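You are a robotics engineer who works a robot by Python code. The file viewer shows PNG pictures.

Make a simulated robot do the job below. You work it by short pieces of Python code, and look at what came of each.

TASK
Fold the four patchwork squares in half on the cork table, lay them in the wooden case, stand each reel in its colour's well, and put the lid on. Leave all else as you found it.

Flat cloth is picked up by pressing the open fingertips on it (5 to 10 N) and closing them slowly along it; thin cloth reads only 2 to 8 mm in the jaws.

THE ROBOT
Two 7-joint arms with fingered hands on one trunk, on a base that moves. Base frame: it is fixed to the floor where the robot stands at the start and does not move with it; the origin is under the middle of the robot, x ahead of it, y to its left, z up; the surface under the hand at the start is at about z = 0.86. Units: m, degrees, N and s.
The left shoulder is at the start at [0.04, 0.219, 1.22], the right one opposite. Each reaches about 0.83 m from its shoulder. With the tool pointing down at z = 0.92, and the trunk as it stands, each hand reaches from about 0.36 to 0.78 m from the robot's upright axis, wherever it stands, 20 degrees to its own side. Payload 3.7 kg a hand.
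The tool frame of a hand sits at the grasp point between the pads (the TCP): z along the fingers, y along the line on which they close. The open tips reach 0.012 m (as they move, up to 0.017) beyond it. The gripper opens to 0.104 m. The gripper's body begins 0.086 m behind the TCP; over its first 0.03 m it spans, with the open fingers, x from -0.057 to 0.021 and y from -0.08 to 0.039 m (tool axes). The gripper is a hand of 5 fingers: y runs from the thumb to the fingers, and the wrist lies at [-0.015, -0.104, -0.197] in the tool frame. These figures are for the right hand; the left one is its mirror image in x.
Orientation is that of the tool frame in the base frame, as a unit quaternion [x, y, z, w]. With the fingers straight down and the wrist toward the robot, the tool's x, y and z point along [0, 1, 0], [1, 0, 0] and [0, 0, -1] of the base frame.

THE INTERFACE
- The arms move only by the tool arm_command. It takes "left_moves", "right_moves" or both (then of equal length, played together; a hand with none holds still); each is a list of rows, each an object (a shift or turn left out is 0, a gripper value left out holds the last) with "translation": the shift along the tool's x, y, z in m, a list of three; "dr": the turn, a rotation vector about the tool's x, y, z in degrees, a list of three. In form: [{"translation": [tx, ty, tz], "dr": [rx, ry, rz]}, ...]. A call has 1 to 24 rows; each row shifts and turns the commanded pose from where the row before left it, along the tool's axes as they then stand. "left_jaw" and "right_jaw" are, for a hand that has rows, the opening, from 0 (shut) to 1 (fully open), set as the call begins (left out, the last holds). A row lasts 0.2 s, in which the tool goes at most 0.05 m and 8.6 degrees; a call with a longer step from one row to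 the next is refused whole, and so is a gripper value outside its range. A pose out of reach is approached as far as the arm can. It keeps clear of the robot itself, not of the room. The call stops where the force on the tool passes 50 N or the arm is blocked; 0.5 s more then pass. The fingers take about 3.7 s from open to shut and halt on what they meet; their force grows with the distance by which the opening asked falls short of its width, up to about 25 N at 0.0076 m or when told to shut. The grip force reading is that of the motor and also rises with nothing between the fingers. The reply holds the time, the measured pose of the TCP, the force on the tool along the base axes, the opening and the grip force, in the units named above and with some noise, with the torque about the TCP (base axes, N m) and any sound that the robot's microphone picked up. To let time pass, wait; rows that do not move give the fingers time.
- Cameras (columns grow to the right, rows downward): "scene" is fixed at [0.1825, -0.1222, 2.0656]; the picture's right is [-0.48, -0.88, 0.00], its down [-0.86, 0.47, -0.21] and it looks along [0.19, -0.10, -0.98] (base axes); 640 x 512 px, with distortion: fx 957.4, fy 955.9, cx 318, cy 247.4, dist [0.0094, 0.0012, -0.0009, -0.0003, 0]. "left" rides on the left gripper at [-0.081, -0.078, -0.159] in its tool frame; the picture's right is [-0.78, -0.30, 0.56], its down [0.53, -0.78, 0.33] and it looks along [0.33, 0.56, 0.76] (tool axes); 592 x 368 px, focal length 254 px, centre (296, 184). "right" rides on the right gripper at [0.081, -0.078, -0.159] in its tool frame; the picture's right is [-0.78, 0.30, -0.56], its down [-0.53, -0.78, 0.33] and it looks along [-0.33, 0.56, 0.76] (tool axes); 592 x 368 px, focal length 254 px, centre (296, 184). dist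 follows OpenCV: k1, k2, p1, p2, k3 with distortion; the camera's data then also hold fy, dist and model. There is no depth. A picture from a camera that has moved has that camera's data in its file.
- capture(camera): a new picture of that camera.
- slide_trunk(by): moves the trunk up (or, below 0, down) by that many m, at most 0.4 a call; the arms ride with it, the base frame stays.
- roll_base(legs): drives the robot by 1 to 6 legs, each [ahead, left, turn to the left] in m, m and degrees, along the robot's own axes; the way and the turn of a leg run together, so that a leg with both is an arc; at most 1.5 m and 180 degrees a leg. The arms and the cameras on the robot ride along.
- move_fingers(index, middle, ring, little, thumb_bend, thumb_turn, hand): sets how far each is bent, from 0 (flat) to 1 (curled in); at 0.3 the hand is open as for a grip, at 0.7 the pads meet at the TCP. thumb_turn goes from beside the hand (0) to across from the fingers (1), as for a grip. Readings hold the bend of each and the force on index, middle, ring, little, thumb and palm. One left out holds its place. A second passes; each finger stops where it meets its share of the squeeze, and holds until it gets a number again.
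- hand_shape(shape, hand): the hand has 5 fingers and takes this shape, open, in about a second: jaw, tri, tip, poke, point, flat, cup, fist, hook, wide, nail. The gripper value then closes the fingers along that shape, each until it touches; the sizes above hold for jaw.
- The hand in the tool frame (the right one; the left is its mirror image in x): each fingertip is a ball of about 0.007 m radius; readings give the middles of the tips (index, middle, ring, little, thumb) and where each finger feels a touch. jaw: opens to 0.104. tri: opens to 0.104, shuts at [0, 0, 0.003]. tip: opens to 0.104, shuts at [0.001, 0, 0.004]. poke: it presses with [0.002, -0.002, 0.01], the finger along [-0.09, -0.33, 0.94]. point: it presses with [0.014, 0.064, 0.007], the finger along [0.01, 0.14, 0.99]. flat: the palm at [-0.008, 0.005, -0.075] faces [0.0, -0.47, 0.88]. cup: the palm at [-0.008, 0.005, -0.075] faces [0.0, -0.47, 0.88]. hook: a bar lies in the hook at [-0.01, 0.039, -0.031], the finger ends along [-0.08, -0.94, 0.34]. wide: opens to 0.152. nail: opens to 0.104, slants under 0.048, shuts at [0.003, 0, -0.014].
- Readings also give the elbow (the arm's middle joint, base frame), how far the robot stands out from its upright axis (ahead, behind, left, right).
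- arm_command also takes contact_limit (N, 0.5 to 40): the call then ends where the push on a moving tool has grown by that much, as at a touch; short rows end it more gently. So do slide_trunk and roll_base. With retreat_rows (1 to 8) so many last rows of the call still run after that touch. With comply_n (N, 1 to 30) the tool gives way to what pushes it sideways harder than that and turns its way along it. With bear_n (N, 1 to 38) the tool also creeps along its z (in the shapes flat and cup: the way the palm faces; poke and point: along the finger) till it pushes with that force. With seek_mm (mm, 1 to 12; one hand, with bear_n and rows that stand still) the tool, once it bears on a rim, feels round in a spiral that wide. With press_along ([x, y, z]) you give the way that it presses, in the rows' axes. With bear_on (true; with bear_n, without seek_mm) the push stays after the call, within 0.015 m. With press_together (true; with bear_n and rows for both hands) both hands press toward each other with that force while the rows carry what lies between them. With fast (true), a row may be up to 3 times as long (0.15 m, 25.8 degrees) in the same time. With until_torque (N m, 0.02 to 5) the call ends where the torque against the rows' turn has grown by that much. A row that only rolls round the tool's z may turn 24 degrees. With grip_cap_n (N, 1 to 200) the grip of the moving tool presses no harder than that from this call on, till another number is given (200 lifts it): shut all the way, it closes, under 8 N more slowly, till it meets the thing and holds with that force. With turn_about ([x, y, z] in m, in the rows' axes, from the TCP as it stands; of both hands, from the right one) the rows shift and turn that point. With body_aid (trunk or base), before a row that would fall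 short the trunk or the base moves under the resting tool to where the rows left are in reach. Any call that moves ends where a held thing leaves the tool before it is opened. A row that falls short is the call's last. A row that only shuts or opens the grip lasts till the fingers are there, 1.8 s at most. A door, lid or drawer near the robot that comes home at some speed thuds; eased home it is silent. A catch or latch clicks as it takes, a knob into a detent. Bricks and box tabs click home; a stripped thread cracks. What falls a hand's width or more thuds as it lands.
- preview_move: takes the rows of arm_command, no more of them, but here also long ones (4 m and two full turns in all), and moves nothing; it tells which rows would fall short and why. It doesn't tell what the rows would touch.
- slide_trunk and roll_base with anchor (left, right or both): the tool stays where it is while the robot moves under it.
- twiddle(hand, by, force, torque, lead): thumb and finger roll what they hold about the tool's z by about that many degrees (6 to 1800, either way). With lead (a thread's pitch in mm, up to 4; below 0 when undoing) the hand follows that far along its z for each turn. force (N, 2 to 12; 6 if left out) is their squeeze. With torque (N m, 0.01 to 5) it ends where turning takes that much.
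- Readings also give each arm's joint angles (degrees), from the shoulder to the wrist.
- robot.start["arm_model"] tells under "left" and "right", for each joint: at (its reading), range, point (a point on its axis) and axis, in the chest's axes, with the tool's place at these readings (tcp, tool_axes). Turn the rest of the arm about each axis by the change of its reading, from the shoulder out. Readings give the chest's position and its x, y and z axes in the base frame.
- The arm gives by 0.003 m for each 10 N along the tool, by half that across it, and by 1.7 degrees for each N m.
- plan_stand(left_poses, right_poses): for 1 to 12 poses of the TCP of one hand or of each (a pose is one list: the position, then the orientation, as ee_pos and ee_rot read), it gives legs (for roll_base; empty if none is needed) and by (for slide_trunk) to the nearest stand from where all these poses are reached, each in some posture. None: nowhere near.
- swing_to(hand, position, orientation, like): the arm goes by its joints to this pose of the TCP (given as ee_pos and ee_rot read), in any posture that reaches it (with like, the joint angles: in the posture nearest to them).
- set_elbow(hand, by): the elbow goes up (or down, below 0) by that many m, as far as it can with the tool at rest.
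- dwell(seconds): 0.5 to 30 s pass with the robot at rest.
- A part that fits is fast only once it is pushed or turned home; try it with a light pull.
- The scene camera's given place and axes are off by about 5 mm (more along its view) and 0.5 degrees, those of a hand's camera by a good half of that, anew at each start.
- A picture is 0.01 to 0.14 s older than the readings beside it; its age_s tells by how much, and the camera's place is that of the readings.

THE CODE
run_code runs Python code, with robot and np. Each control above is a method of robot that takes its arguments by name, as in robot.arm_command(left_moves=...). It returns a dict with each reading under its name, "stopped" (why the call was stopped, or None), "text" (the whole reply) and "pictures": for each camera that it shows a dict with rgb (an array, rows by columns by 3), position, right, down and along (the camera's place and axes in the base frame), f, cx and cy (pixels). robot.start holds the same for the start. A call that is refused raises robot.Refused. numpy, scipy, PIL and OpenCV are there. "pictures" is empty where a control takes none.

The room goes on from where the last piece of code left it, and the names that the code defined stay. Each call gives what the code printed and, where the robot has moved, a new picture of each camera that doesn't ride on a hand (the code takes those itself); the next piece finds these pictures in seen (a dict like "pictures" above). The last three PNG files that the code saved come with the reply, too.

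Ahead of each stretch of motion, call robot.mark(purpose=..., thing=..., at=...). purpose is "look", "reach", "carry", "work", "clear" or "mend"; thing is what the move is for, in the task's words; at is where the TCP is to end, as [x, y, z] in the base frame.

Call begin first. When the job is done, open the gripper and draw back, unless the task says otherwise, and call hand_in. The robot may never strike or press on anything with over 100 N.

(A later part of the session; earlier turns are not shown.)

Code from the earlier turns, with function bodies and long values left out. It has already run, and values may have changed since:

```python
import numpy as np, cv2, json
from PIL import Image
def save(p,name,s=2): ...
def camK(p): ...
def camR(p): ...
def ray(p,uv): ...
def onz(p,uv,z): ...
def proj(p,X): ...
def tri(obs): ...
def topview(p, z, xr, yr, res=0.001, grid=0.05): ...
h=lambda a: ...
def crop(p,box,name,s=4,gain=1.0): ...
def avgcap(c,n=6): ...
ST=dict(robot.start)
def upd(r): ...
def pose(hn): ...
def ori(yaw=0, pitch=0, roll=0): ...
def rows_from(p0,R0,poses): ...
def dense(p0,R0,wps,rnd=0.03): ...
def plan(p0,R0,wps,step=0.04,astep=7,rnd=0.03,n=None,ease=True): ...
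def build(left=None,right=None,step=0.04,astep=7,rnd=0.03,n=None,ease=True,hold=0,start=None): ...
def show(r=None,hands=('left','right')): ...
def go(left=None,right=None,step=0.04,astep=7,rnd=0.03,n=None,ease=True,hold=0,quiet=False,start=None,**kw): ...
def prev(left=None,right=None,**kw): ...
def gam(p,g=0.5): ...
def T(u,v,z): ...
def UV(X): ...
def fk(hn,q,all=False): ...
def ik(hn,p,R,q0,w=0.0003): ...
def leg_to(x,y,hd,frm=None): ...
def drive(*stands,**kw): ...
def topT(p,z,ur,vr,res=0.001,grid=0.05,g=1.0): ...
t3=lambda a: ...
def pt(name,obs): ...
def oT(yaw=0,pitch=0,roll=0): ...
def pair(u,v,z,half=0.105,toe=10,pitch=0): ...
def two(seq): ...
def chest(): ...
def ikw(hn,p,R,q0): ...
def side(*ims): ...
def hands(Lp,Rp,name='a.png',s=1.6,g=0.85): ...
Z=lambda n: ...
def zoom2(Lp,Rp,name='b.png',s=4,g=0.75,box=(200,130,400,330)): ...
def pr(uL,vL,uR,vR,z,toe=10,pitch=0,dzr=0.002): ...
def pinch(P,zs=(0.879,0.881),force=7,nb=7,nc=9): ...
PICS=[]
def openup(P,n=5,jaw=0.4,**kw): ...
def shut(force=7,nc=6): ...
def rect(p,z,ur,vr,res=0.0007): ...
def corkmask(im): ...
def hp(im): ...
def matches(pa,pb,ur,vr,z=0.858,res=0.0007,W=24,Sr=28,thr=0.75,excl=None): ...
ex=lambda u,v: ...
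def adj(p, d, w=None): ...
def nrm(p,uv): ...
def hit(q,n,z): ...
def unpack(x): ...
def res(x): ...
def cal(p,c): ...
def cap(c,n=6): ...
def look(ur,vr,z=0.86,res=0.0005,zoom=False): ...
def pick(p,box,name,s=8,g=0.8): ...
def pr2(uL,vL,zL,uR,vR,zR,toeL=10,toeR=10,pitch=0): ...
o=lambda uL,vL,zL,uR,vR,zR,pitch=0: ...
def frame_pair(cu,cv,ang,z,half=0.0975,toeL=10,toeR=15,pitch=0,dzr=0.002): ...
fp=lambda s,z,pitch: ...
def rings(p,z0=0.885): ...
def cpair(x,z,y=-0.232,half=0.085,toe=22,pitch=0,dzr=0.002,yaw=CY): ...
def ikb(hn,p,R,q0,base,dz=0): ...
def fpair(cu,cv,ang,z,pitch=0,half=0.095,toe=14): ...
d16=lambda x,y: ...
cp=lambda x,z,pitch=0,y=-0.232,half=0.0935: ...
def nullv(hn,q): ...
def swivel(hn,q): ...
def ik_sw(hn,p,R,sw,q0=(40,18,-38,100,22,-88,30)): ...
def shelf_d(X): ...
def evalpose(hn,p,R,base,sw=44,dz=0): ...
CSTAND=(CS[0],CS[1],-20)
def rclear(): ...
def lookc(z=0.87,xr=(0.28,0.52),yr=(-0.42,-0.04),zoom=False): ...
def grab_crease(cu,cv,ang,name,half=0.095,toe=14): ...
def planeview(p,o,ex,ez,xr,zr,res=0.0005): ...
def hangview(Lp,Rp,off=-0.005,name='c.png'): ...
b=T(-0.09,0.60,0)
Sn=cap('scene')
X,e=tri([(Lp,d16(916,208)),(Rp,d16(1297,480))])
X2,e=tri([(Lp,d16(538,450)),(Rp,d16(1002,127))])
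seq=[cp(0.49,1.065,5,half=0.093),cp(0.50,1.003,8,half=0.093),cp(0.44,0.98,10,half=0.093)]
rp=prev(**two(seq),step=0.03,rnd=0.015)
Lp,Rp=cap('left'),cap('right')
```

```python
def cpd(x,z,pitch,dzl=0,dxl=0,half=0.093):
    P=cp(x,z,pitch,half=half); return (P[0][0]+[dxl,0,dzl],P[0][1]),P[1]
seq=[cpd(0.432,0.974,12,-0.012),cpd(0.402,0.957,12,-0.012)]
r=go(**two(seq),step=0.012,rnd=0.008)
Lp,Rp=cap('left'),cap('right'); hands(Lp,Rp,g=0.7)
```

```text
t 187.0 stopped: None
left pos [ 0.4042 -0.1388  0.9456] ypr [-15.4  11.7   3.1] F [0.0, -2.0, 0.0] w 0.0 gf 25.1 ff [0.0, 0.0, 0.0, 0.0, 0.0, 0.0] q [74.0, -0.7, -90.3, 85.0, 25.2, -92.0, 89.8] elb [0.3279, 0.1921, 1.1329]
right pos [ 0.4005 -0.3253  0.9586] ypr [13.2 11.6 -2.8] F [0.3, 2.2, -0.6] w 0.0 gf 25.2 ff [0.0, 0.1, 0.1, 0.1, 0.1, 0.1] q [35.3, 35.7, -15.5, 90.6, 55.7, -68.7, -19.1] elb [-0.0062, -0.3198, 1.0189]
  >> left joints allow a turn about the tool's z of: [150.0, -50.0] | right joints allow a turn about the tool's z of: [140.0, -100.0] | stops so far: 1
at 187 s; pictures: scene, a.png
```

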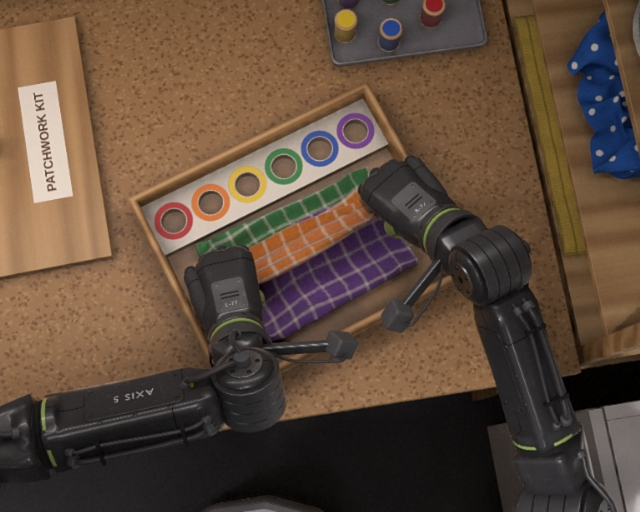

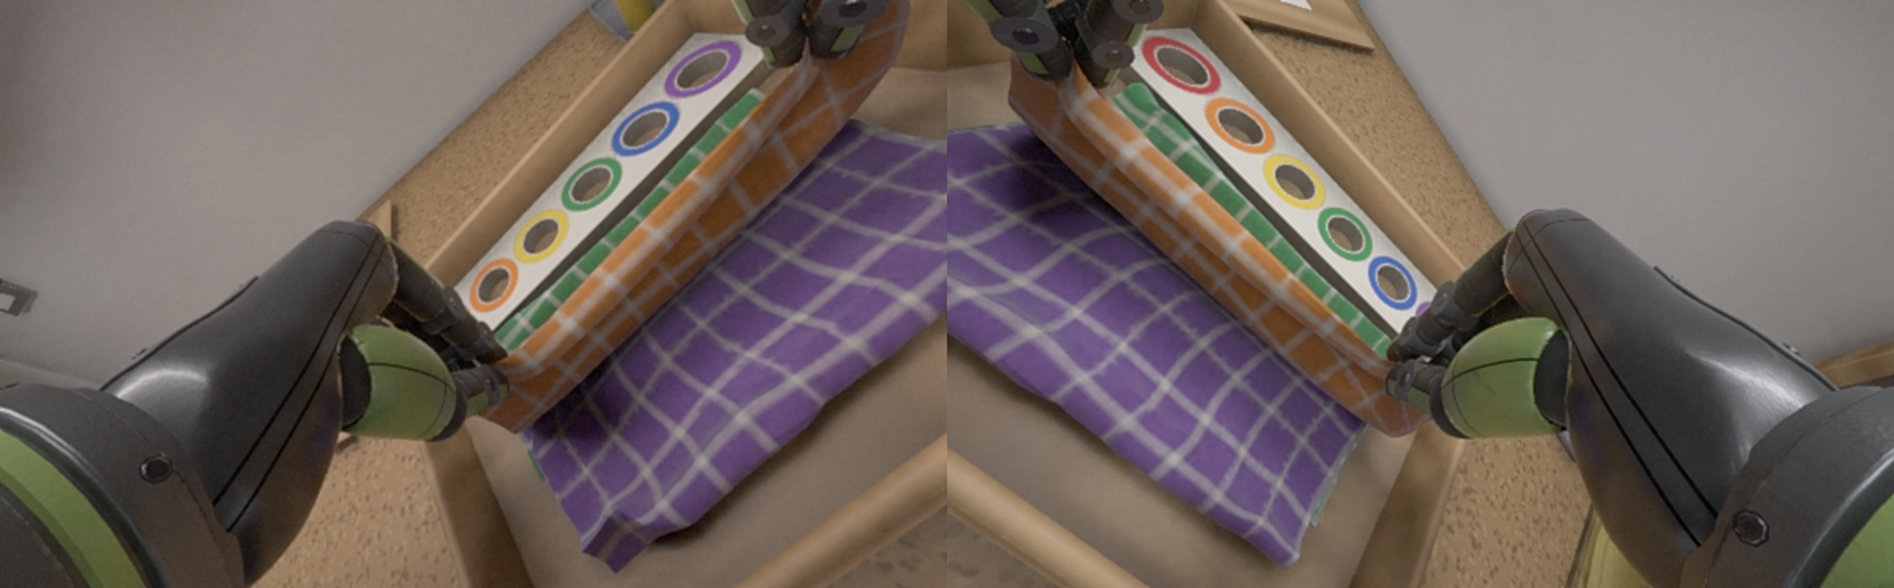

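```python
seq=[cpd(0.378,0.93,6,-0.005),cpd(0.356,0.90,0,0)]
r=go(**two(seq),step=0.013); rclear()
Lp,Rp=cap('left'),cap('right'); hands(Lp,Rp,'b.png',g=0.7)
assert not r['stopped']
robot.mark(purpose='clear',thing='orange patchwork square',at=list(cp(0.43,0.99)[0][0]))
r=go(**two([cp(0.358,0.904,0,half=0.093)]),n=3,left_jaw=0.18,right_jaw=0.18)
r=go(**two([cp(0.358,0.94,0),cp(0.43,0.985,0,y=-0.22)]),step=0.025,left_jaw=0.3,right_jaw=0.3); rclear()
lookc(z=0.882);
```

```text
t 189.0 stopped: None
left pos [ 0.3569 -0.1393  0.8997] ypr [-15.  -0.   0.] F [-0.2, -0.4, -0.1] w 0.0 gf 24.7 ff [0.0, 0.0, 0.0, 0.0, 0.0, 0.0] q [67.9, -1.3, -87.5, 84.5, 30.6, -90.6, 89.8] elb [0.3169, 0.193, 1.1021]
right pos [ 0.3547 -0.325   0.902 ] ypr [13.2  0.3  0.1] F [0.2, 1.1, -0.3] w 0.0 gf 24.6 ff [0.1, 0.1, 0.1, 0.0, 0.0, 0.1] q [31.9, 38.0, -18.1, 90.1, 55.9, -74.2, -17.7] elb [-0.024, -0.3231, 1.015]
  >> left joints allow a turn about the tool's z of: [140.0, -60.0] | right joints allow a turn about the tool's z of: [140.0, -90.0] | stops so far: 1
shelf clearance (axis) 0.123 swivel 43 elbow uv [ 0.0869 -0.3121  1.0148]
t 190.1 stopped: None
left pos [ 0.3602 -0.1394  0.9044] ypr [-15.  -0.   0.] F [0.1, 0.2, -0.3] w 0.0189 gf 0.1 ff [0.0, 0.0, 0.0, 0.0, 0.0, 0.1] q [68.4, -1.2, -87.0, 84.4, 31.0, -90.7, 89.3] elb [0.3181, 0.193, 1.105]
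right pos [ 0.3565 -0.3257  0.9058] ypr [13.2 -0.1 -0.2] F [0.2, 0.0, -0.3] w 0.0202 gf 0.2 ff [0.0, 0.0, 0.1, 0.1, 0.1, 0.1] q [32.7, 37.9, -18.5, 90.0, 55.6, -74.9, -17.4] elb [-0.021, -0.324, 1.0169]
  >> left joints allow a turn about the tool's z of: [140.0, -60.0] | right joints allow a turn about the tool's z of: [140.0, -90.0] | stops so far: 1
t 191.8 stopped: None
left pos [ 0.4315 -0.1264  0.9845] ypr [-15.   -0.1   0.1] F [0.0, 0.3, -0.4] w 0.0296 gf 0.1 ff [0.0, 0.0, 0.0, 0.0, 0.1, 0.0] q [76.7, 3.0, -79.5, 80.6, 38.7, -90.0, 78.2] elb [0.3399, 0.2099, 1.1519]
right pos [ 0.4278 -0.3132  0.9877] ypr [12.8  0.   0.3] F [0.2, 0.3, -0.3] w 0.0319 gf 0.1 ff [0.0, 0.1, 0.0, 0.0, 0.0, 0.0] q [51.5, 30.2, -23.6, 78.3, 53.3, -82.3, -15.1] elb [0.063, -0.315, 1.0631]
  >> left joints allow a turn about the tool's z of: [120.0, -60.0] | right joints allow a turn about the tool's z of: [100.0, -60.0] | stops so far: 1
shelf clearance (axis) 0.143 swivel 37 elbow uv [ 0.167  -0.2747  1.0627]
at 192 s; pictures: scene, b.png, a.png, c.png
```

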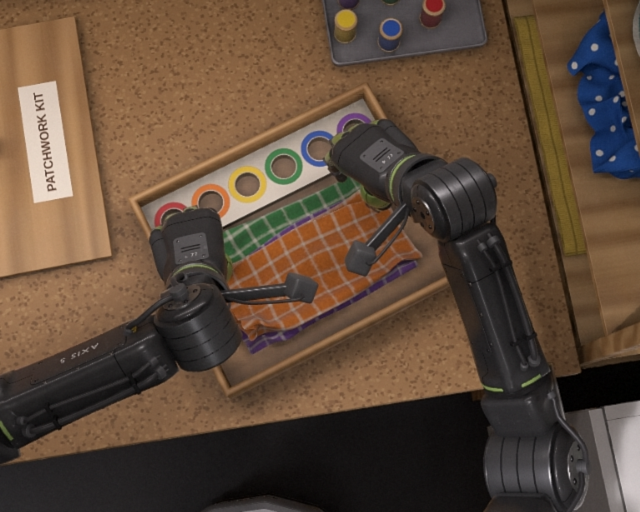

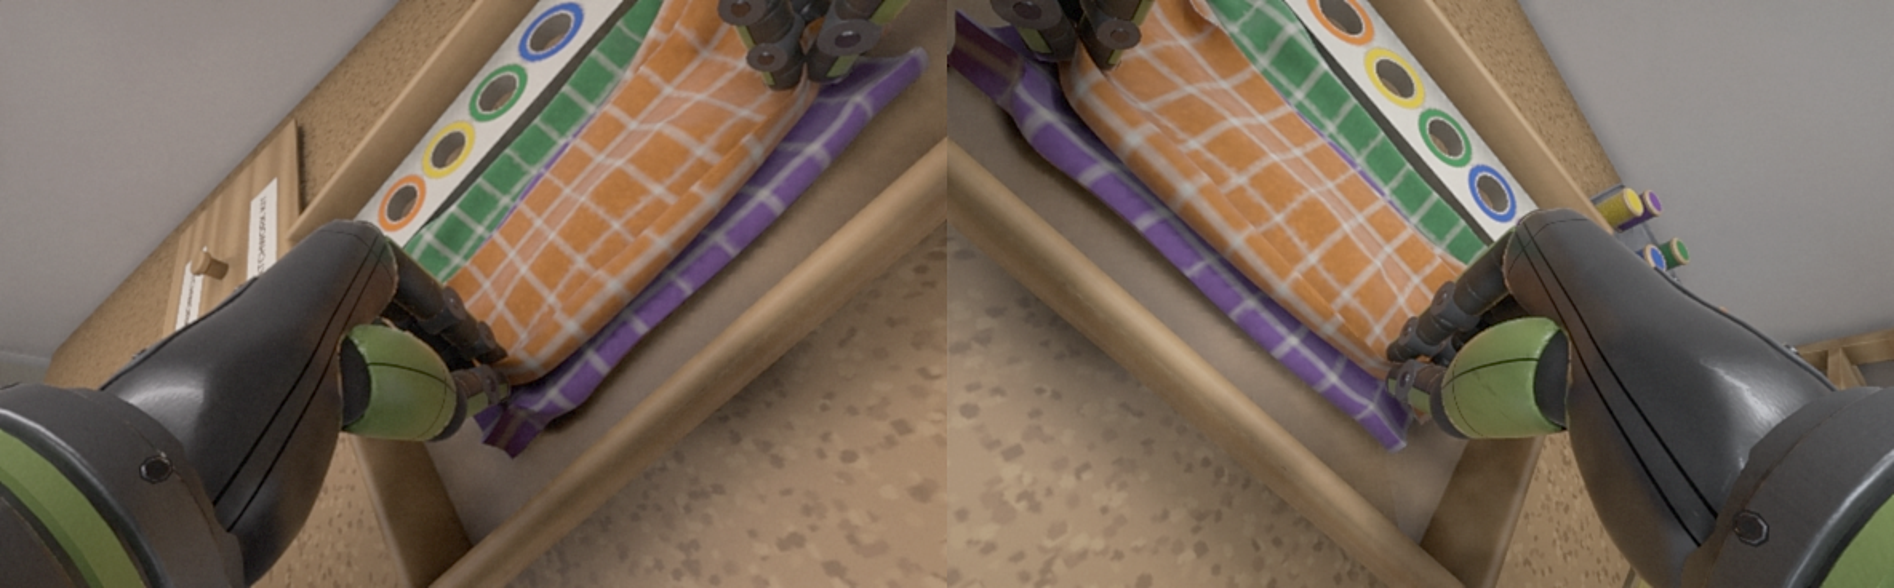

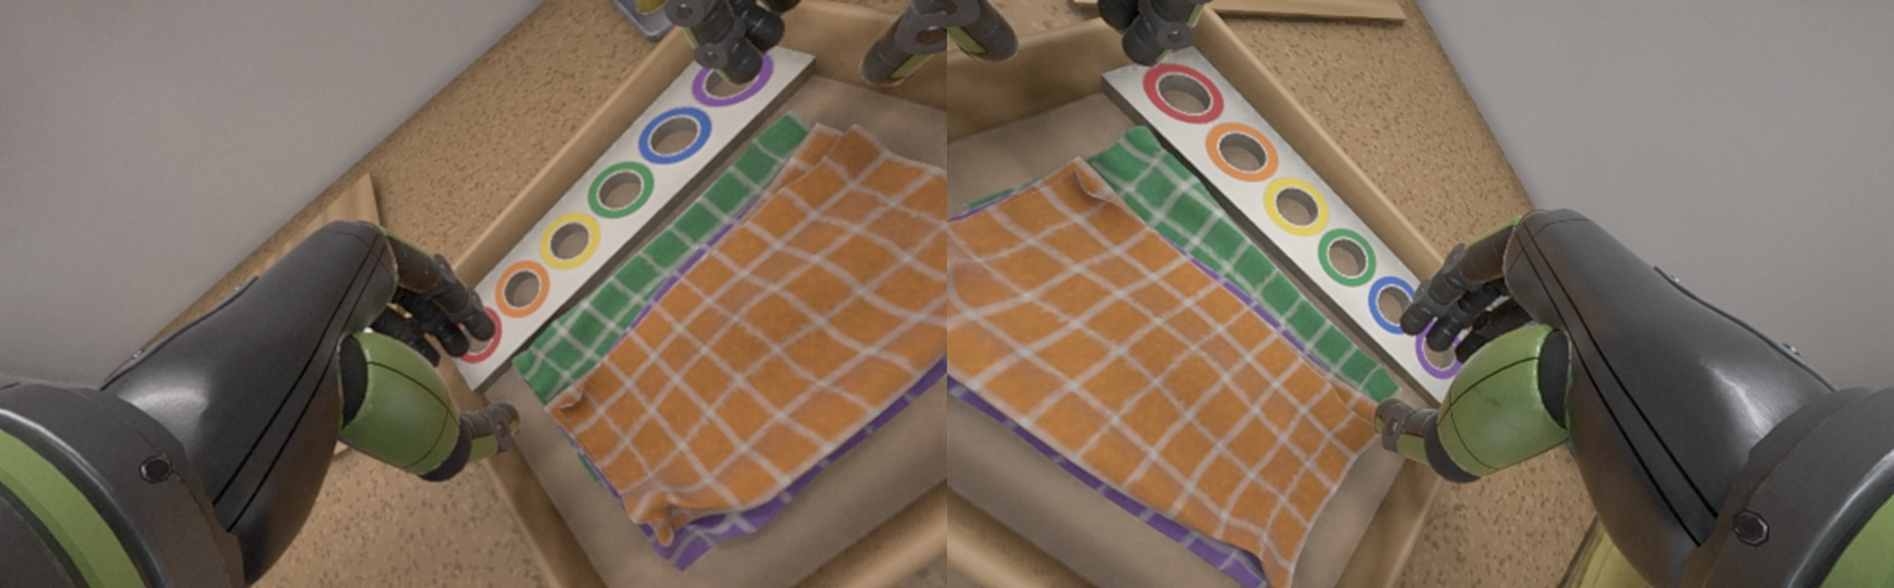

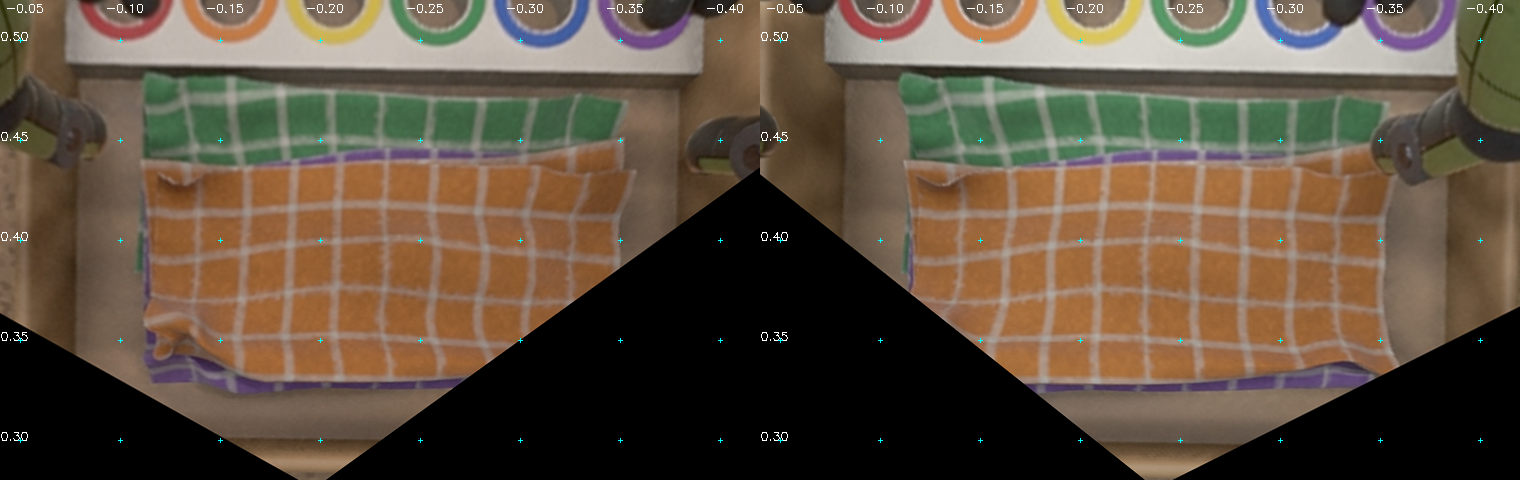

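```python
import matplotlib; matplotlib.use('Agg'); import matplotlib.pyplot as plt
def sweep(pa,pb,xr,yr,zs,res=0.001,win=15):
    sc=[]
    for z in zs:
        A=topview(pa,z,xr,yr,res,0); B=topview(pb,z,xr,yr,res,0)
        a=A.astype(np.float32).sum(2); b=B.astype(np.float32).sum(2); ok=((a>0)&(b>0)).astype(np.float32)
        f=lambda x:cv2.boxFilter(x,-1,(win,win))
        ma,mb=f(a),f(b); n=(f(a*b)-ma*mb)/np.sqrt(np.maximum((f(a*a)-ma*ma)*(f(b*b)-mb*mb),1e3))
        n[f(ok)<0.999]=-1; sc.append(n)
    sc=np.array(sc); k=sc.argmax(0); H=np.array(zs)[k]; H[sc.max(0)<0.75]=np.nan; return H
def heightmap(pa,pb,name='a.png',xr=(0.30,0.51),yr=(-0.39,-0.08)):
    H=sweep(pa,pb,xr,yr,np.arange(0.858,0.93,0.001))
    plt.figure(figsize=(12,7)); plt.imshow(H,extent=(yr[1],yr[0],xr[0],xr[1]),cmap='turbo',vmin=0.86,vmax=0.92); plt.colorbar(); plt.tight_layout(); plt.savefig(name,dpi=90); plt.close(); return H
Lp,Rp,_=PICS[-1]; H=heightmap(Lp,Rp)
```

```text
Traceback (most recent call last):
  File "code61", line 2, in <module>
    import matplotlib; matplotlib.use('Agg'); import matplotlib.pyplot as plt
    ^^^^^^^^^^^^^^^^^
ModuleNotFoundError: No module named 'matplotlib'
at 192 s; pictures: none, as the robot has not moved
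```

```python
def sweep(pa,pb,xr,yr,zs,res=0.001,win=15):
    sc=[]
    for z in zs:
        A=topview(pa,z,xr,yr,res,0); B=topview(pb,z,xr,yr,res,0)
        a=A.astype(np.float32).sum(2); b=B.astype(np.float32).sum(2); ok=((a>0)&(b>0)).astype(np.float32)
        f=lambda x:cv2.boxFilter(x,-1,(win,win))
        ma,mb=f(a),f(b); n=(f(a*b)-ma*mb)/np.sqrt(np.maximum((f(a*a)-ma*ma)*(f(b*b)-mb*mb),1e3))
        n[f(ok)<0.999]=-1; sc.append(n)
    sc=np.array(sc); k=sc.argmax(0); H=np.array(zs)[k]; H[sc.max(0)<0.75]=np.nan; return H
def heightmap(pa,pb,xr=(0.30,0.53),yr=(-0.38,-0.09)):
    H=sweep(pa,pb,xr,yr,np.arange(0.858,0.925,0.001))
    print('     ',' '.join(f'{int(round((yr[1]-(c+10)*0.001)*-1000)):4d}' for c in range(0,H.shape[1]-19,20)))
    for r in range(0,H.shape[0]-9,10):
        row=[]
        for c in range(0,H.shape[1]-19,20):
            v=H[r:r+10,c:c+20]; v=v[~np.isnan(v)]
            row.append(f'{(np.median(v)-0.864)*1000:4.0f}' if len(v)>30 else '   .')
        print(f'{xr[1]-(r+5)*0.001:.3f}',' '.join(row))
    return H
Lp,Rp,_=PICS[-1]; H=heightmap(Lp,Rp)
```

```text
100  120  140  160  180  200  220  240  260  280  300  320  340  360
0.525    .   18   19   58   55   56   54   52   54   16   52    9    .    .
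0.515   -1   13   19   18   18   18   17   17   17   16   16    8    6   12
0.505   -3   -4   -3   -4   -6   -6   16   17    5   14   17    8   10    9
0.495   12   11    8    8    4    1    2    6    4    4    8    3    5    5
0.485   24   25   25   23   21   18   19   19   18   17   16   16   16   16
0.475   38   44   44   39   40   37   37   36   35   35   35   34   34   30
0.465   44   53   59   53   57   55   55   53   54   53   52   53   51   34
0.455    5    8    9    9    6    5   27   17    7   11   61   61    5   45
0.445    9   10    8    7    4    3    3    4    4    5    6    6    5    .
0.435   19   14   11    9    6    5    5    5    6    9    9   14   14    .
0.425   23   11   10    8    7    6    6    6    7   10   11   13   15   11
0.415   24   14   11    8    8    8    8    8   10   10   11   12   11    7
0.405   28   12   12   11   12   13   12   16   16   15   15   12    8    6
0.395    8   11   13   13   15   15   16   19   21   19   18   13    9    .
0.385    .   12   12   14   16   16   17   20   21   19   18   11    9    .
0.375    .    .   14   13   14   13   15   18   16   17   16   14    .    .
0.365    .    .   14   14   13   12   12   12   11   11   11    .    .    .
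0.355    .    .    .   19   15   13   14   13   12   11    .    .    .    .
0.345    .    .    .    .   25   19   20   22   20    .    .    .    .    .
0.335    .    .    .    .   28   26   24   23   21    .    .    .    .    .
0.325    .    .    .    .    .   31   47    .    .    .    .    .    .    .
0.315    .    .    .    .    .    5   34    5    .    .    .    .    .    .
0.305    .    .    .    .    .   -5   -2   -5    .    .    .    .    .    .
at 192 s; pictures: none, as the robot has not moved
```

```python
b=T(-0.085,0.88,0)
robot.mark(purpose='reach',thing='white patchwork square',at=list(T(0.56,0.948,0.87)))
r=drive((b[0],b[1],-20))
r=go(**two([fpair(0.563,0.853,2.8,0.93)]),step=0.04)
Lp,Rp=look((0.47,0.73),(0.66,1.04),z=0.866)
```

```text
legs [[ 0.012  0.781 -0.1  ]] base [0.2215, 0.866, -20.4] uv [-0.0818  0.8901  0.    ]
t 196.2 stopped: None
left pos [0.7131 0.6042 0.9843] ypr [-15.4   0.1   0.1] F [-0.3, -0.2, -0.3] w 0.0296 gf 0.1 ff [0.0, 0.0, 0.0, 0.1, 0.1, 0.0] q [76.7, 2.9, -79.5, 80.6, 38.7, -90.0, 78.2] elb [0.624, 0.9419, 1.152]
right pos [0.7079 0.4172 0.9868] ypr [12.2  0.1  0.2] F [0.2, 0.1, -0.2] w 0.0319 gf 0.1 ff [0.0, 0.0, 0.1, 0.0, 0.0, 0.1] q [51.4, 30.2, -23.6, 78.2, 53.3, -82.2, -15.2] elb [0.3429, 0.4201, 1.063]
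  >> stops so far: 1
t 198.5 stopped: None
left pos [0.8438 0.7071 0.9292] ypr [-30.8  -0.1  -0.1] F [0.1, 0.0, 0.0] w 0.0296 gf 0.1 ff [0.1, 0.0, 0.0, 0.0, 0.0, 0.0] q [72.6, 21.5, -78.4, 72.7, 47.5, -61.9, 45.8] elb [0.6401, 1.044, 1.1359]
right pos [0.79   0.5255 0.9325] ypr [-2.8  0.  -0.2] F [0.2, -0.2, -0.4] w 0.0319 gf 0.0 ff [0.0, 0.0, 0.1, 0.0, 0.0, 0.1] q [52.4, 13.0, -33.3, 70.1, 29.8, -73.8, 9.2] elb [0.4019, 0.4959, 1.0448]
  >> left joints allow a turn about the tool's z of: [70.0, -80.0] | right joints allow a turn about the tool's z of: [90.0, -60.0] | stops so far: 1
at 199 s; pictures: scene, a.png, c.png
```

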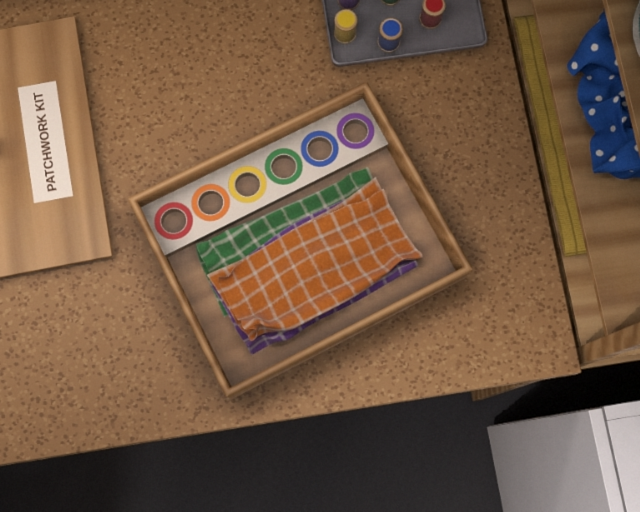

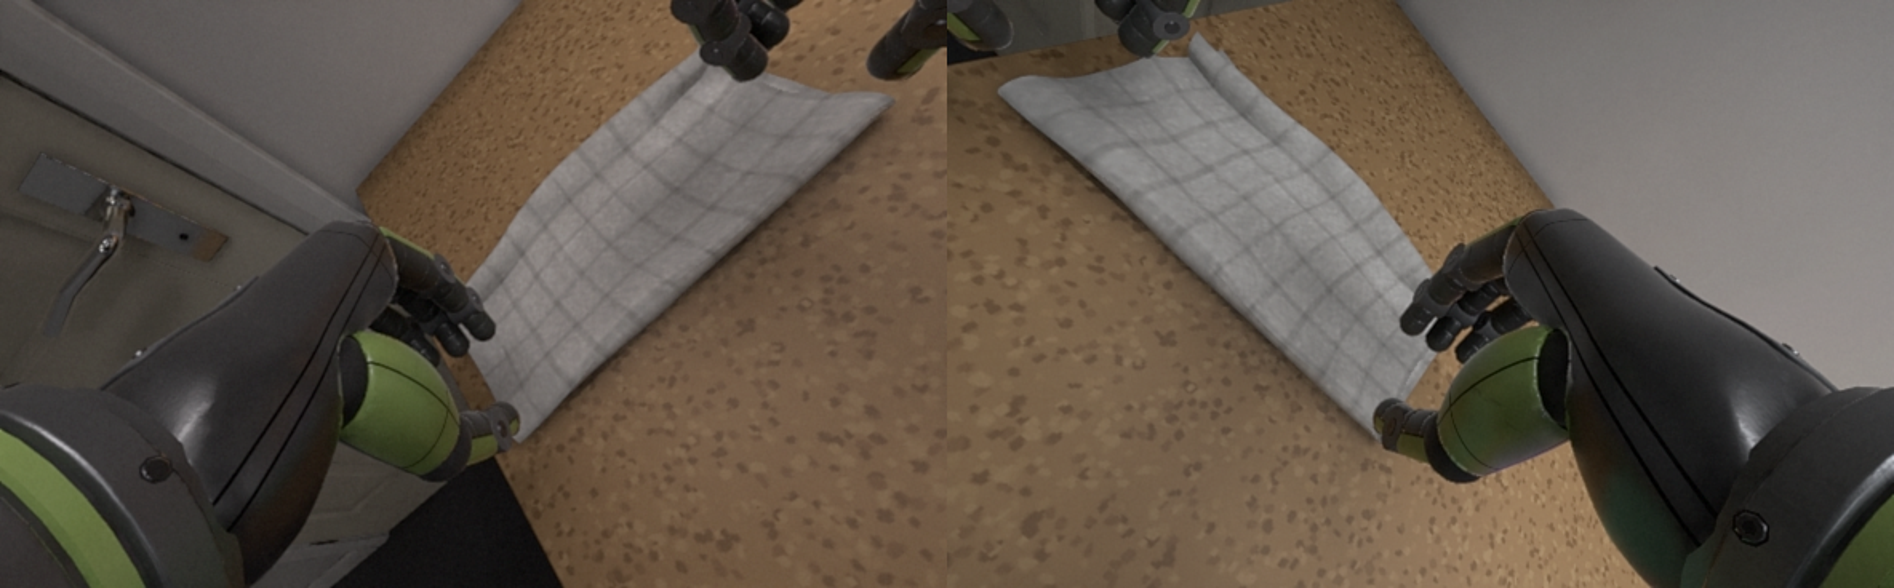

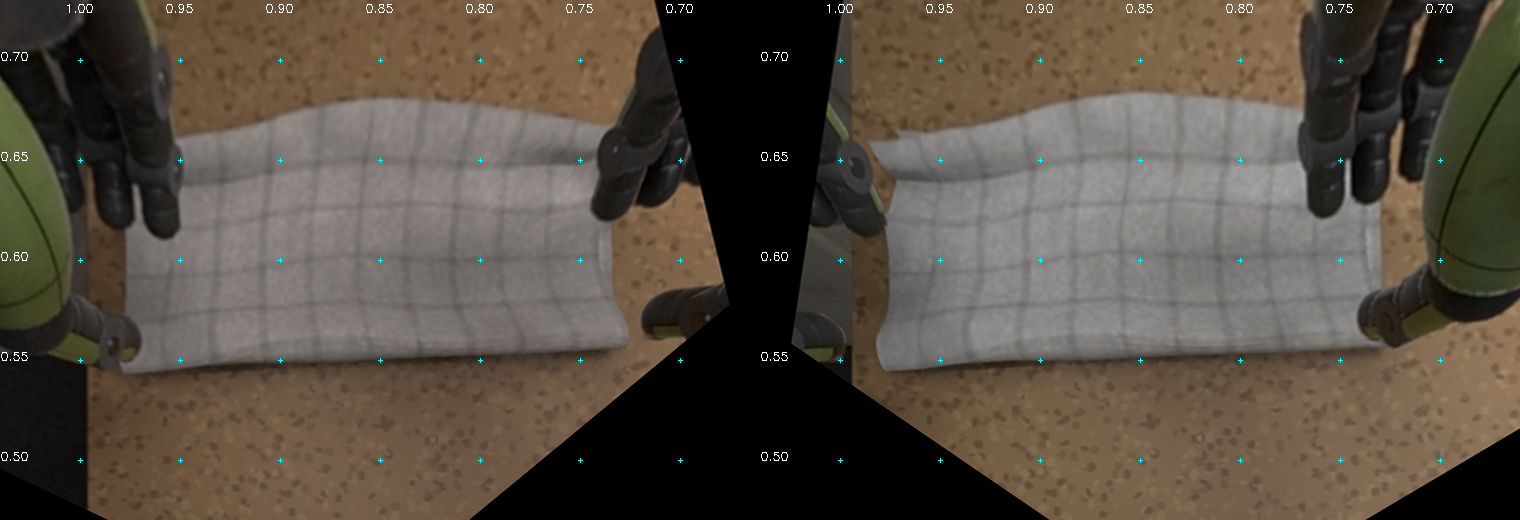

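```python
if grab_crease(0.5615,0.854,3,'white patchwork square'):
    robot.mark(purpose='carry',thing='white patchwork square',at=list(cp(0.385,0.90)[0][0]))
    seq=[fpair(0.569,0.854,3,0.92,half=0.094),fpair(0.57,0.845,6,0.995,half=0.093),fpair(0.525,0.765,16,1.075,pitch=4,half=0.0925)]
    r=go(**two(seq),step=0.025)
Lp,Rp=cap('left'),cap('right'); hands(Lp,Rp,g=0.7); hangview(Lp,Rp,-0.012)
```

```text
t 201.6 stopped: None
left pos [0.8429 0.7065 0.8684] ypr [-30.8   0.3  -0.3] F [-0.3, 0.3, 6.6] w 0.0321 gf 0.1 ff [0.1, 0.0, 0.1, 0.0, 3.4, 0.0] q [66.7, 19.2, -79.4, 66.9, 43.0, -55.0, 46.0] elb [0.63, 1.0351, 1.1051]
right pos [0.7888 0.5257 0.8728] ypr [-2.8  0.2 -0.1] F [0.0, -0.9, 8.1] w 0.0299 gf 0.1 ff [0.0, 0.0, 0.0, 0.1, 4.4, 0.1] q [48.2, 11.9, -34.1, 64.7, 28.3, -64.9, 7.4] elb [0.391, 0.506, 1.0259]
  >> left joints allow a turn about the tool's z of: [60.0, -70.0] | right joints allow a turn about the tool's z of: [80.0, -50.0] | stops so far: 1
t 204.7 stopped: None
left pos [0.8426 0.7056 0.8692] ypr [-30.9   0.4  -0.4] F [0.0, -0.1, 4.1] w 0.0 gf 24.7 ff [0.1, 0.0, 0.1, 0.0, 0.0, 0.0] q [66.8, 19.2, -79.3, 67.0, 42.9, -55.1, 46.1] elb [0.63, 1.0351, 1.1051]
right pos [0.7894 0.5269 0.8731] ypr [-2.8  0.3  0.2] F [0.2, 1.5, 7.0] w 0.0 gf 25.5 ff [0.0, 0.0, 0.0, 0.1, 0.0, 0.0] q [48.2, 11.8, -34.0, 64.5, 28.5, -65.0, 7.4] elb [0.392, 0.5071, 1.0259]
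  >> left joints allow a turn about the tool's z of: [60.0, -70.0] | right joints allow a turn about the tool's z of: [80.0, -50.0] | stops so far: 1
held True
t 208.4 stopped: None
left pos [0.7572 0.6359 1.0694] ypr [-17.3   3.7   1.2] F [0.5, 0.3, -0.6] w 0.0 gf 25.1 ff [0.1, 0.0, 0.0, 0.0, 0.1, 0.0] q [84.2, 8.5, -74.6, 82.7, 42.6, -92.0, 69.7] elb [0.64, 0.969, 1.1959]
right pos [0.7456 0.45   1.0717] ypr [10.6  3.6 -0.9] F [0.1, 0.1, -0.5] w 0.0 gf 24.5 ff [0.0, 0.0, 0.0, 0.0, 0.0, 0.0] q [61.4, 23.9, -23.6, 77.1, 48.5, -87.5, -9.5] elb [0.3888, 0.4361, 1.098]
  >> left joints allow a turn about the tool's z of: [110.0, -70.0] | right joints allow a turn about the tool's z of: [90.0, -60.0] | stops so far: 1
at 209 s; pictures: scene, b.png, a.png, c.png
```

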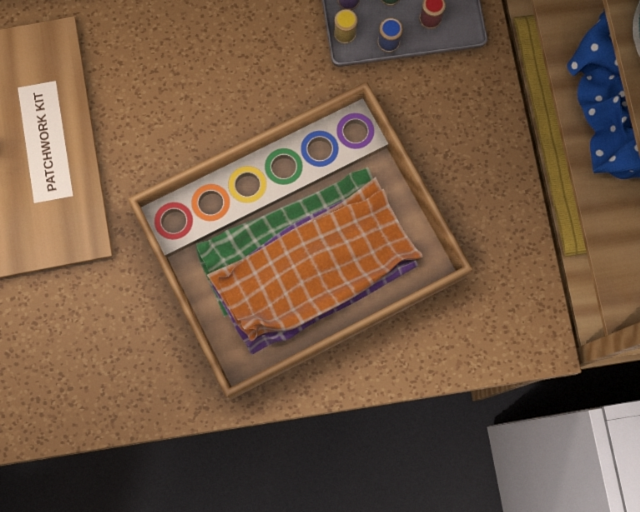

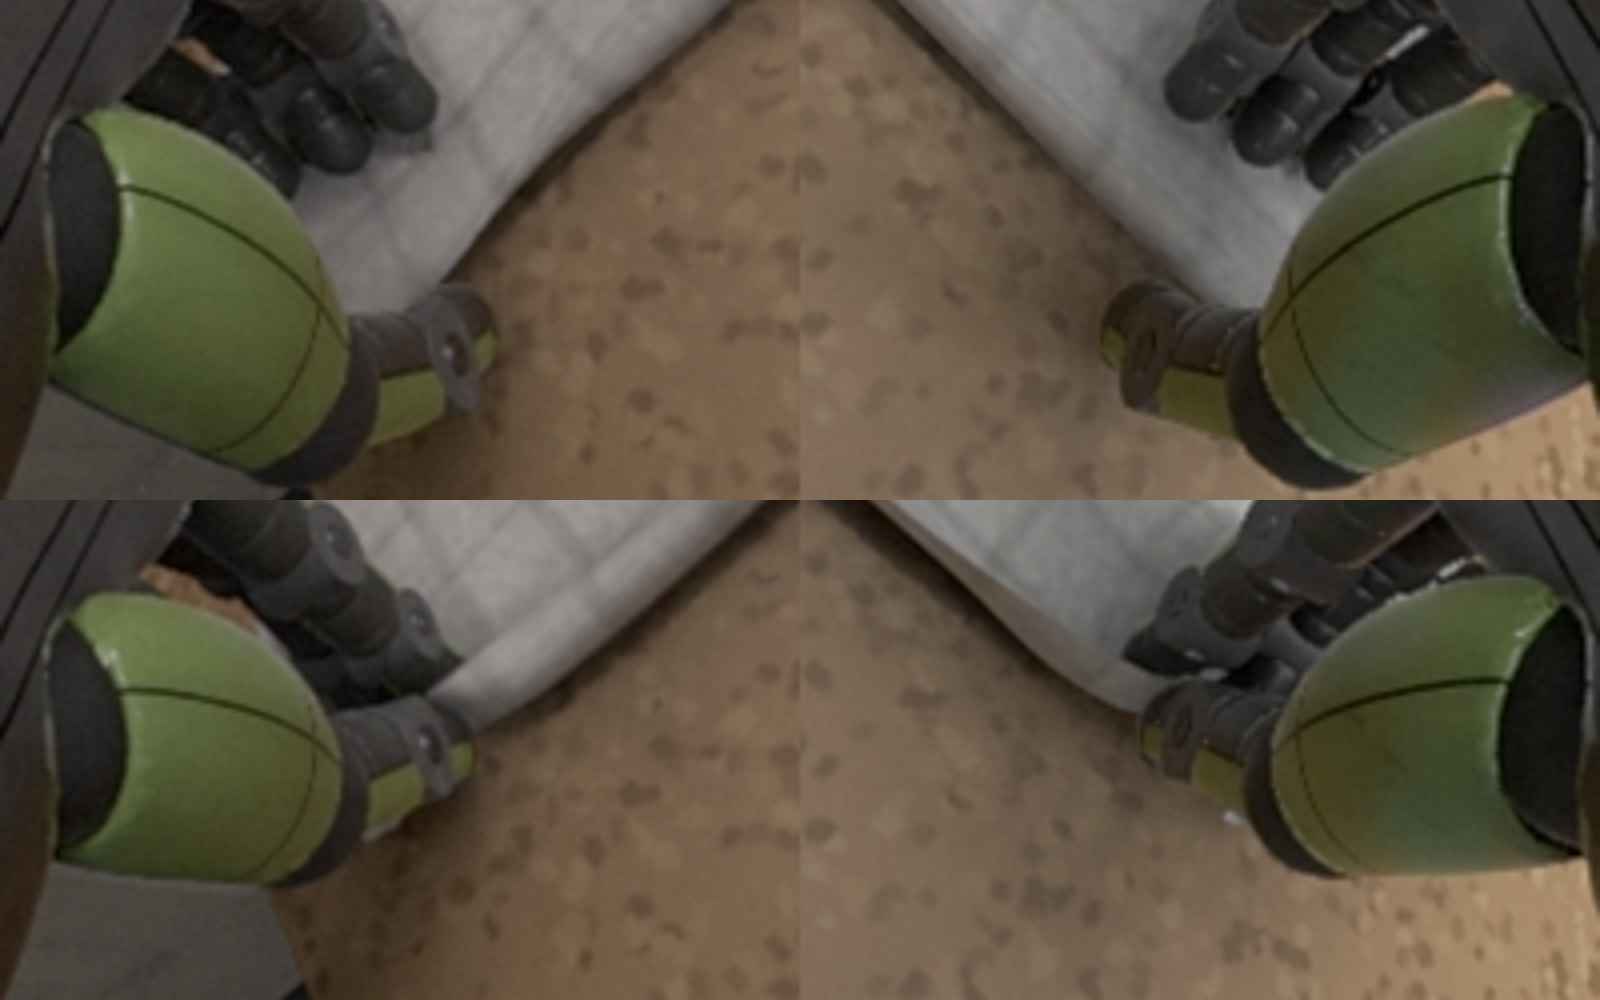

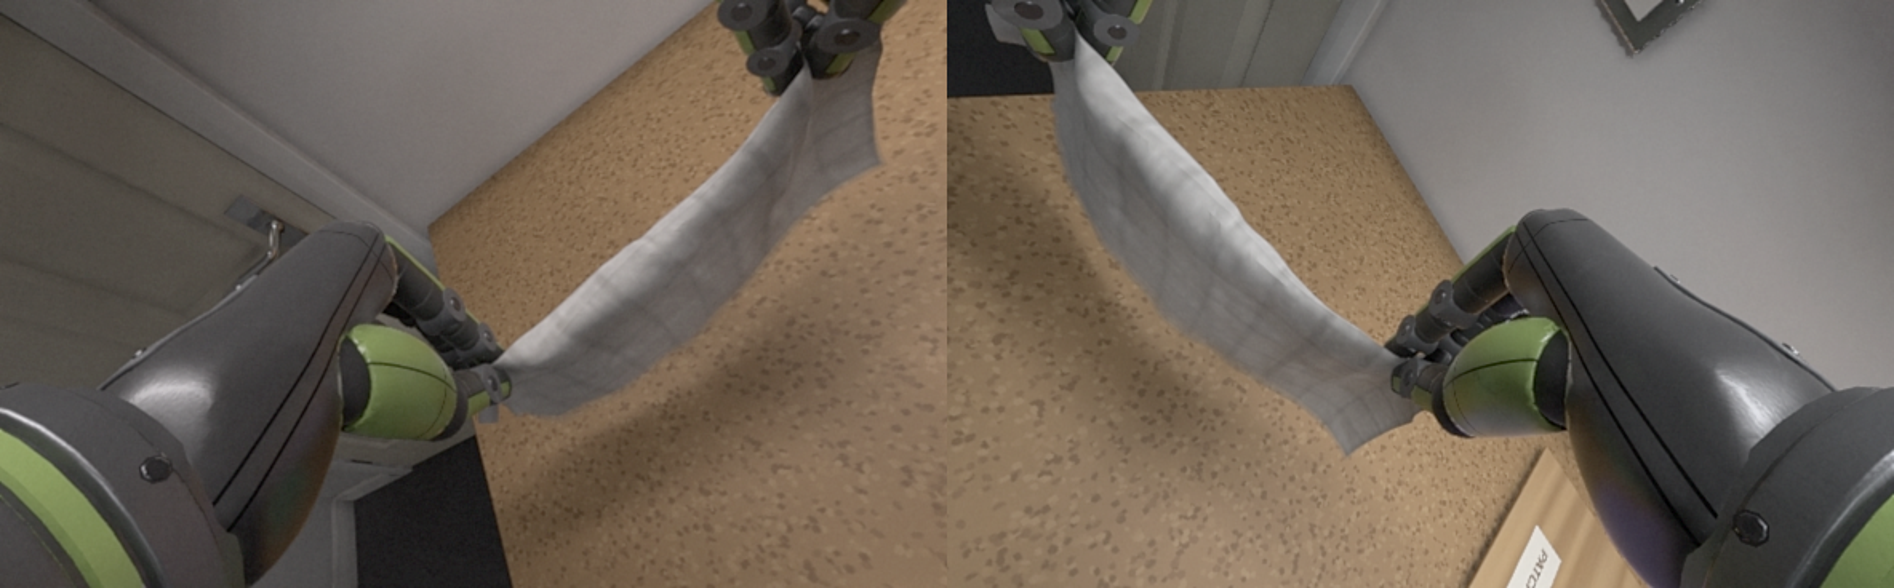

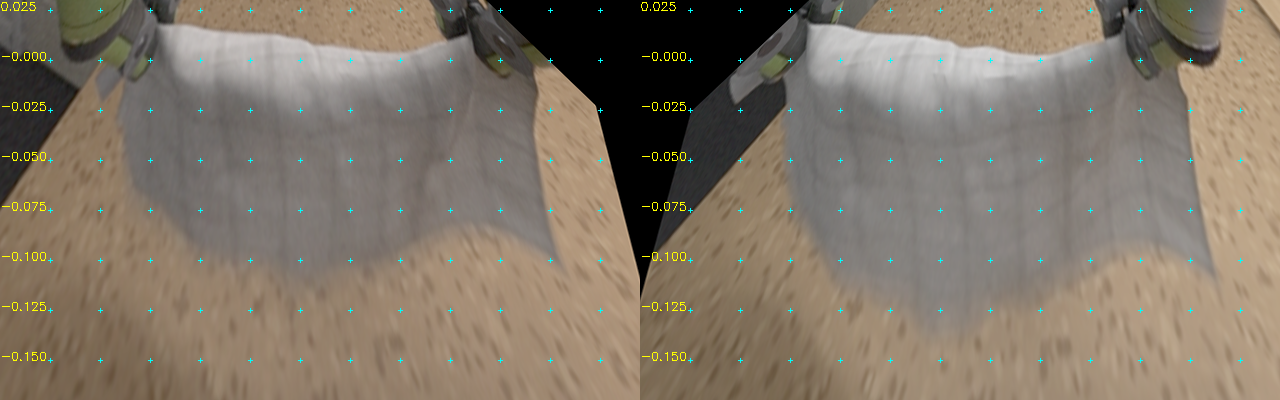

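```python
r=drive(CSTAND)
hh=0.0925
seq=[cp(0.505,1.06,6,half=hh),cp(0.508,0.995,8,half=hh),cp(0.45,0.967,10,half=hh)]
rp=prev(**two(seq),step=0.03,rnd=0.015)
assert 'every row' in rp['text']
r=go(**two(seq),step=0.02,rnd=0.015); rclear()
Lp,Rp=cap('left'),cap('right'); hands(Lp,Rp,g=0.7)
```

```text
legs [[-0.01  -0.795  0.4  ]] base [-0.056, 0.1405, -20.0] uv [-0.0999  0.1136  0.    ]
t 218.0 stopped: None
left pos [ 0.4821 -0.0837  1.0693] ypr [-17.    3.5   1.4] F [0.1, 0.1, -1.0] w 0.0 gf 25.3 ff [0.0, 0.0, 0.0, 0.0, 0.0, 0.0] q [84.3, 8.3, -74.6, 82.4, 42.8, -92.0, 69.4] elb [0.3619, 0.249, 1.1961]
right pos [ 0.4711 -0.2694  1.0711] ypr [10.9  3.3 -0.8] F [0.1, -0.1, -0.4] w 0.0 gf 25.2 ff [0.1, 0.0, 0.0, 0.0, 0.0, 0.0] q [61.3, 23.9, -23.6, 77.1, 48.5, -87.5, -9.5] elb [0.1151, -0.2851, 1.098]
  >> stops so far: 1
8 rows: every row is in reach
left fingertips at the last pose, as now bent (base frame): [[0.455, -0.145, 0.964], [0.455, -0.131, 0.964], [0.46, -0.111, 0.967], [0.462, -0.097, 0.982], [0.446, -0.138, 0.963]]
right fingertips at the last pose, as now bent (base frame): [[0.453, -0.315, 0.965], [0.456, -0.333, 0.966], [0.455, -0.35, 0.969], [0.457, -0.365, 0.983], [0.446, -0.325, 0.966]]
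t 221.3 stopped: None
left pos [ 0.4525 -0.1378  0.9677] ypr [-15.3   9.8   2.3] F [0.3, 0.4, -0.5] w 0.0 gf 25.5 ff [0.0, 0.0, 0.0, 0.0, 0.1, 0.0] q [79.7, -1.2, -90.9, 76.3, 32.9, -84.3, 85.9] elb [0.3401, 0.2, 1.1661]
right pos [ 0.4497 -0.3231  0.9691] ypr [13.1 10.  -2.5] F [0.1, -0.1, -0.5] w 0.0 gf 25.2 ff [0.1, 0.0, 0.0, 0.0, 0.1, 0.1] q [44.6, 30.1, -17.5, 78.0, 53.5, -70.6, -23.5] elb [0.05, -0.2961, 1.039]
  >> left joints allow a turn about the tool's z of: [120.0, -50.0] | right joints allow a turn about the tool's z of: [150.0, -60.0] | stops so far: 1
shelf clearance (axis) 0.151 swivel 34 elbow uv [ 0.148  -0.2616  1.0384]
at 222 s; pictures: scene, a.png
```

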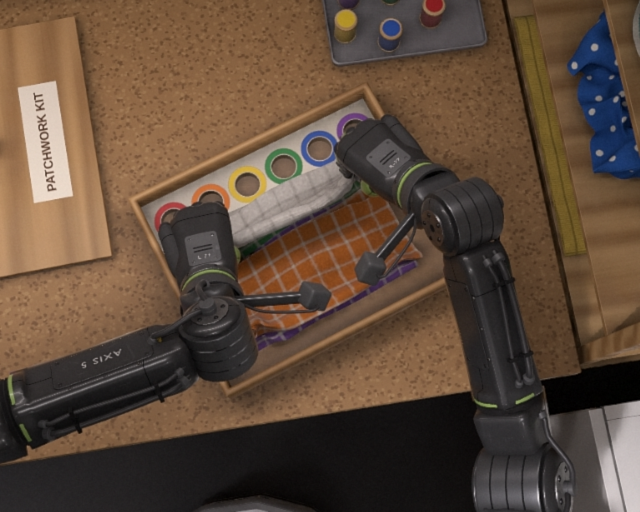

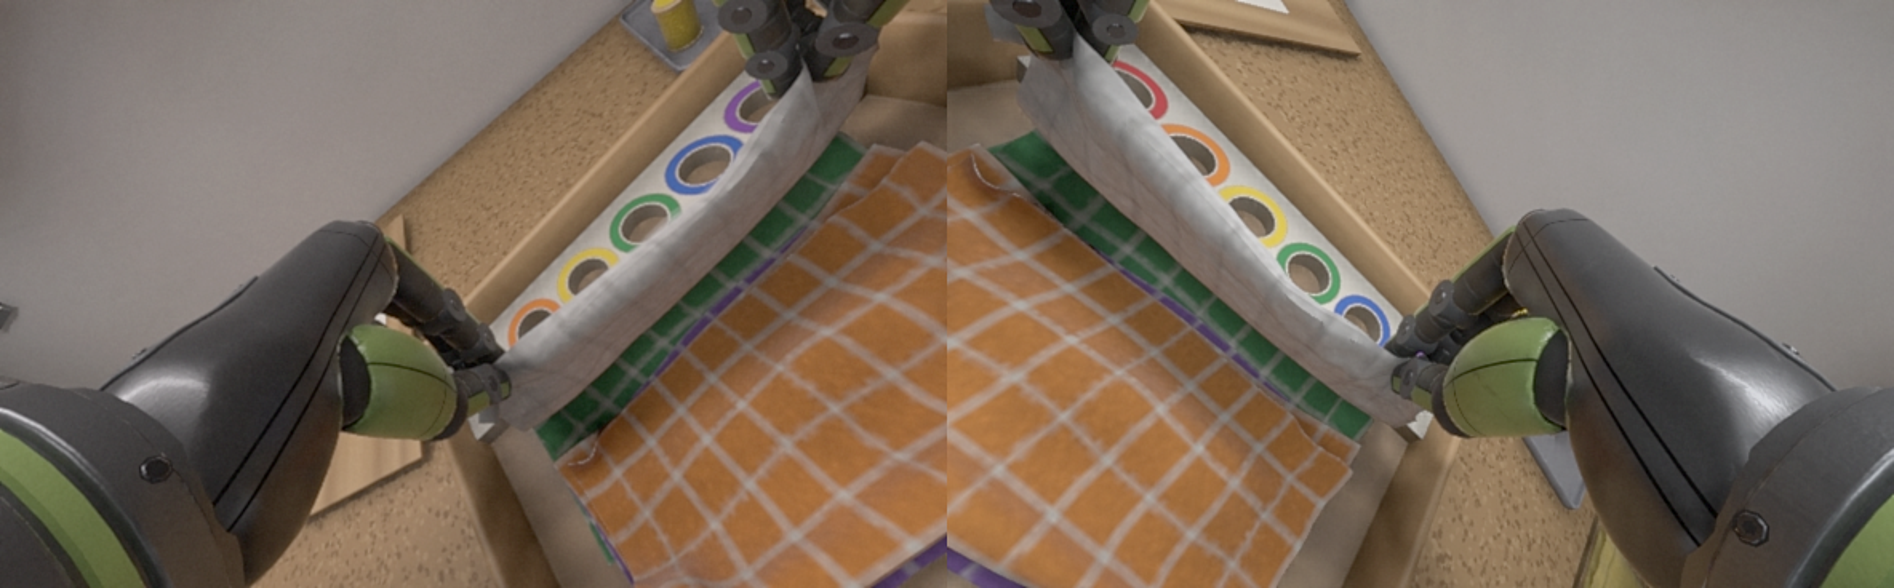

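```python
seq=[cp(0.408,0.938,6,half=hh),cp(0.376,0.903,0,half=hh)]
r=go(**two(seq),step=0.013); rclear()
lookc(z=0.878,xr=(0.30,0.55));
```

```text
t 224.0 stopped: None
left pos [ 0.3771 -0.1399  0.9033] ypr [-15.1  -0.    0.2] F [0.2, 0.2, -0.4] w 0.0 gf 25.0 ff [0.1, 0.1, 0.0, 0.0, 0.0, 0.1] q [71.6, -3.4, -90.5, 79.0, 34.5, -86.5, 90.0] elb [0.325, 0.1932, 1.1229]
right pos [ 0.3738 -0.3252  0.9053] ypr [13.2 -0.2 -0.3] F [0.3, -0.2, -0.5] w 0.0 gf 25.8 ff [0.0, 0.0, 0.1, 0.0, 0.1, 0.0] q [34.6, 35.8, -17.3, 85.2, 54.8, -75.3, -21.0] elb [-0.002, -0.3059, 1.0191]
  >> left joints allow a turn about the tool's z of: [130.0, -40.0] | right joints allow a turn about the tool's z of: [140.0, -80.0] | stops so far: 1
shelf clearance (axis) 0.135 swivel 41 elbow uv [ 0.1028 -0.2883  1.019 ]
at 225 s; pictures: scene, a.png, c.png
```

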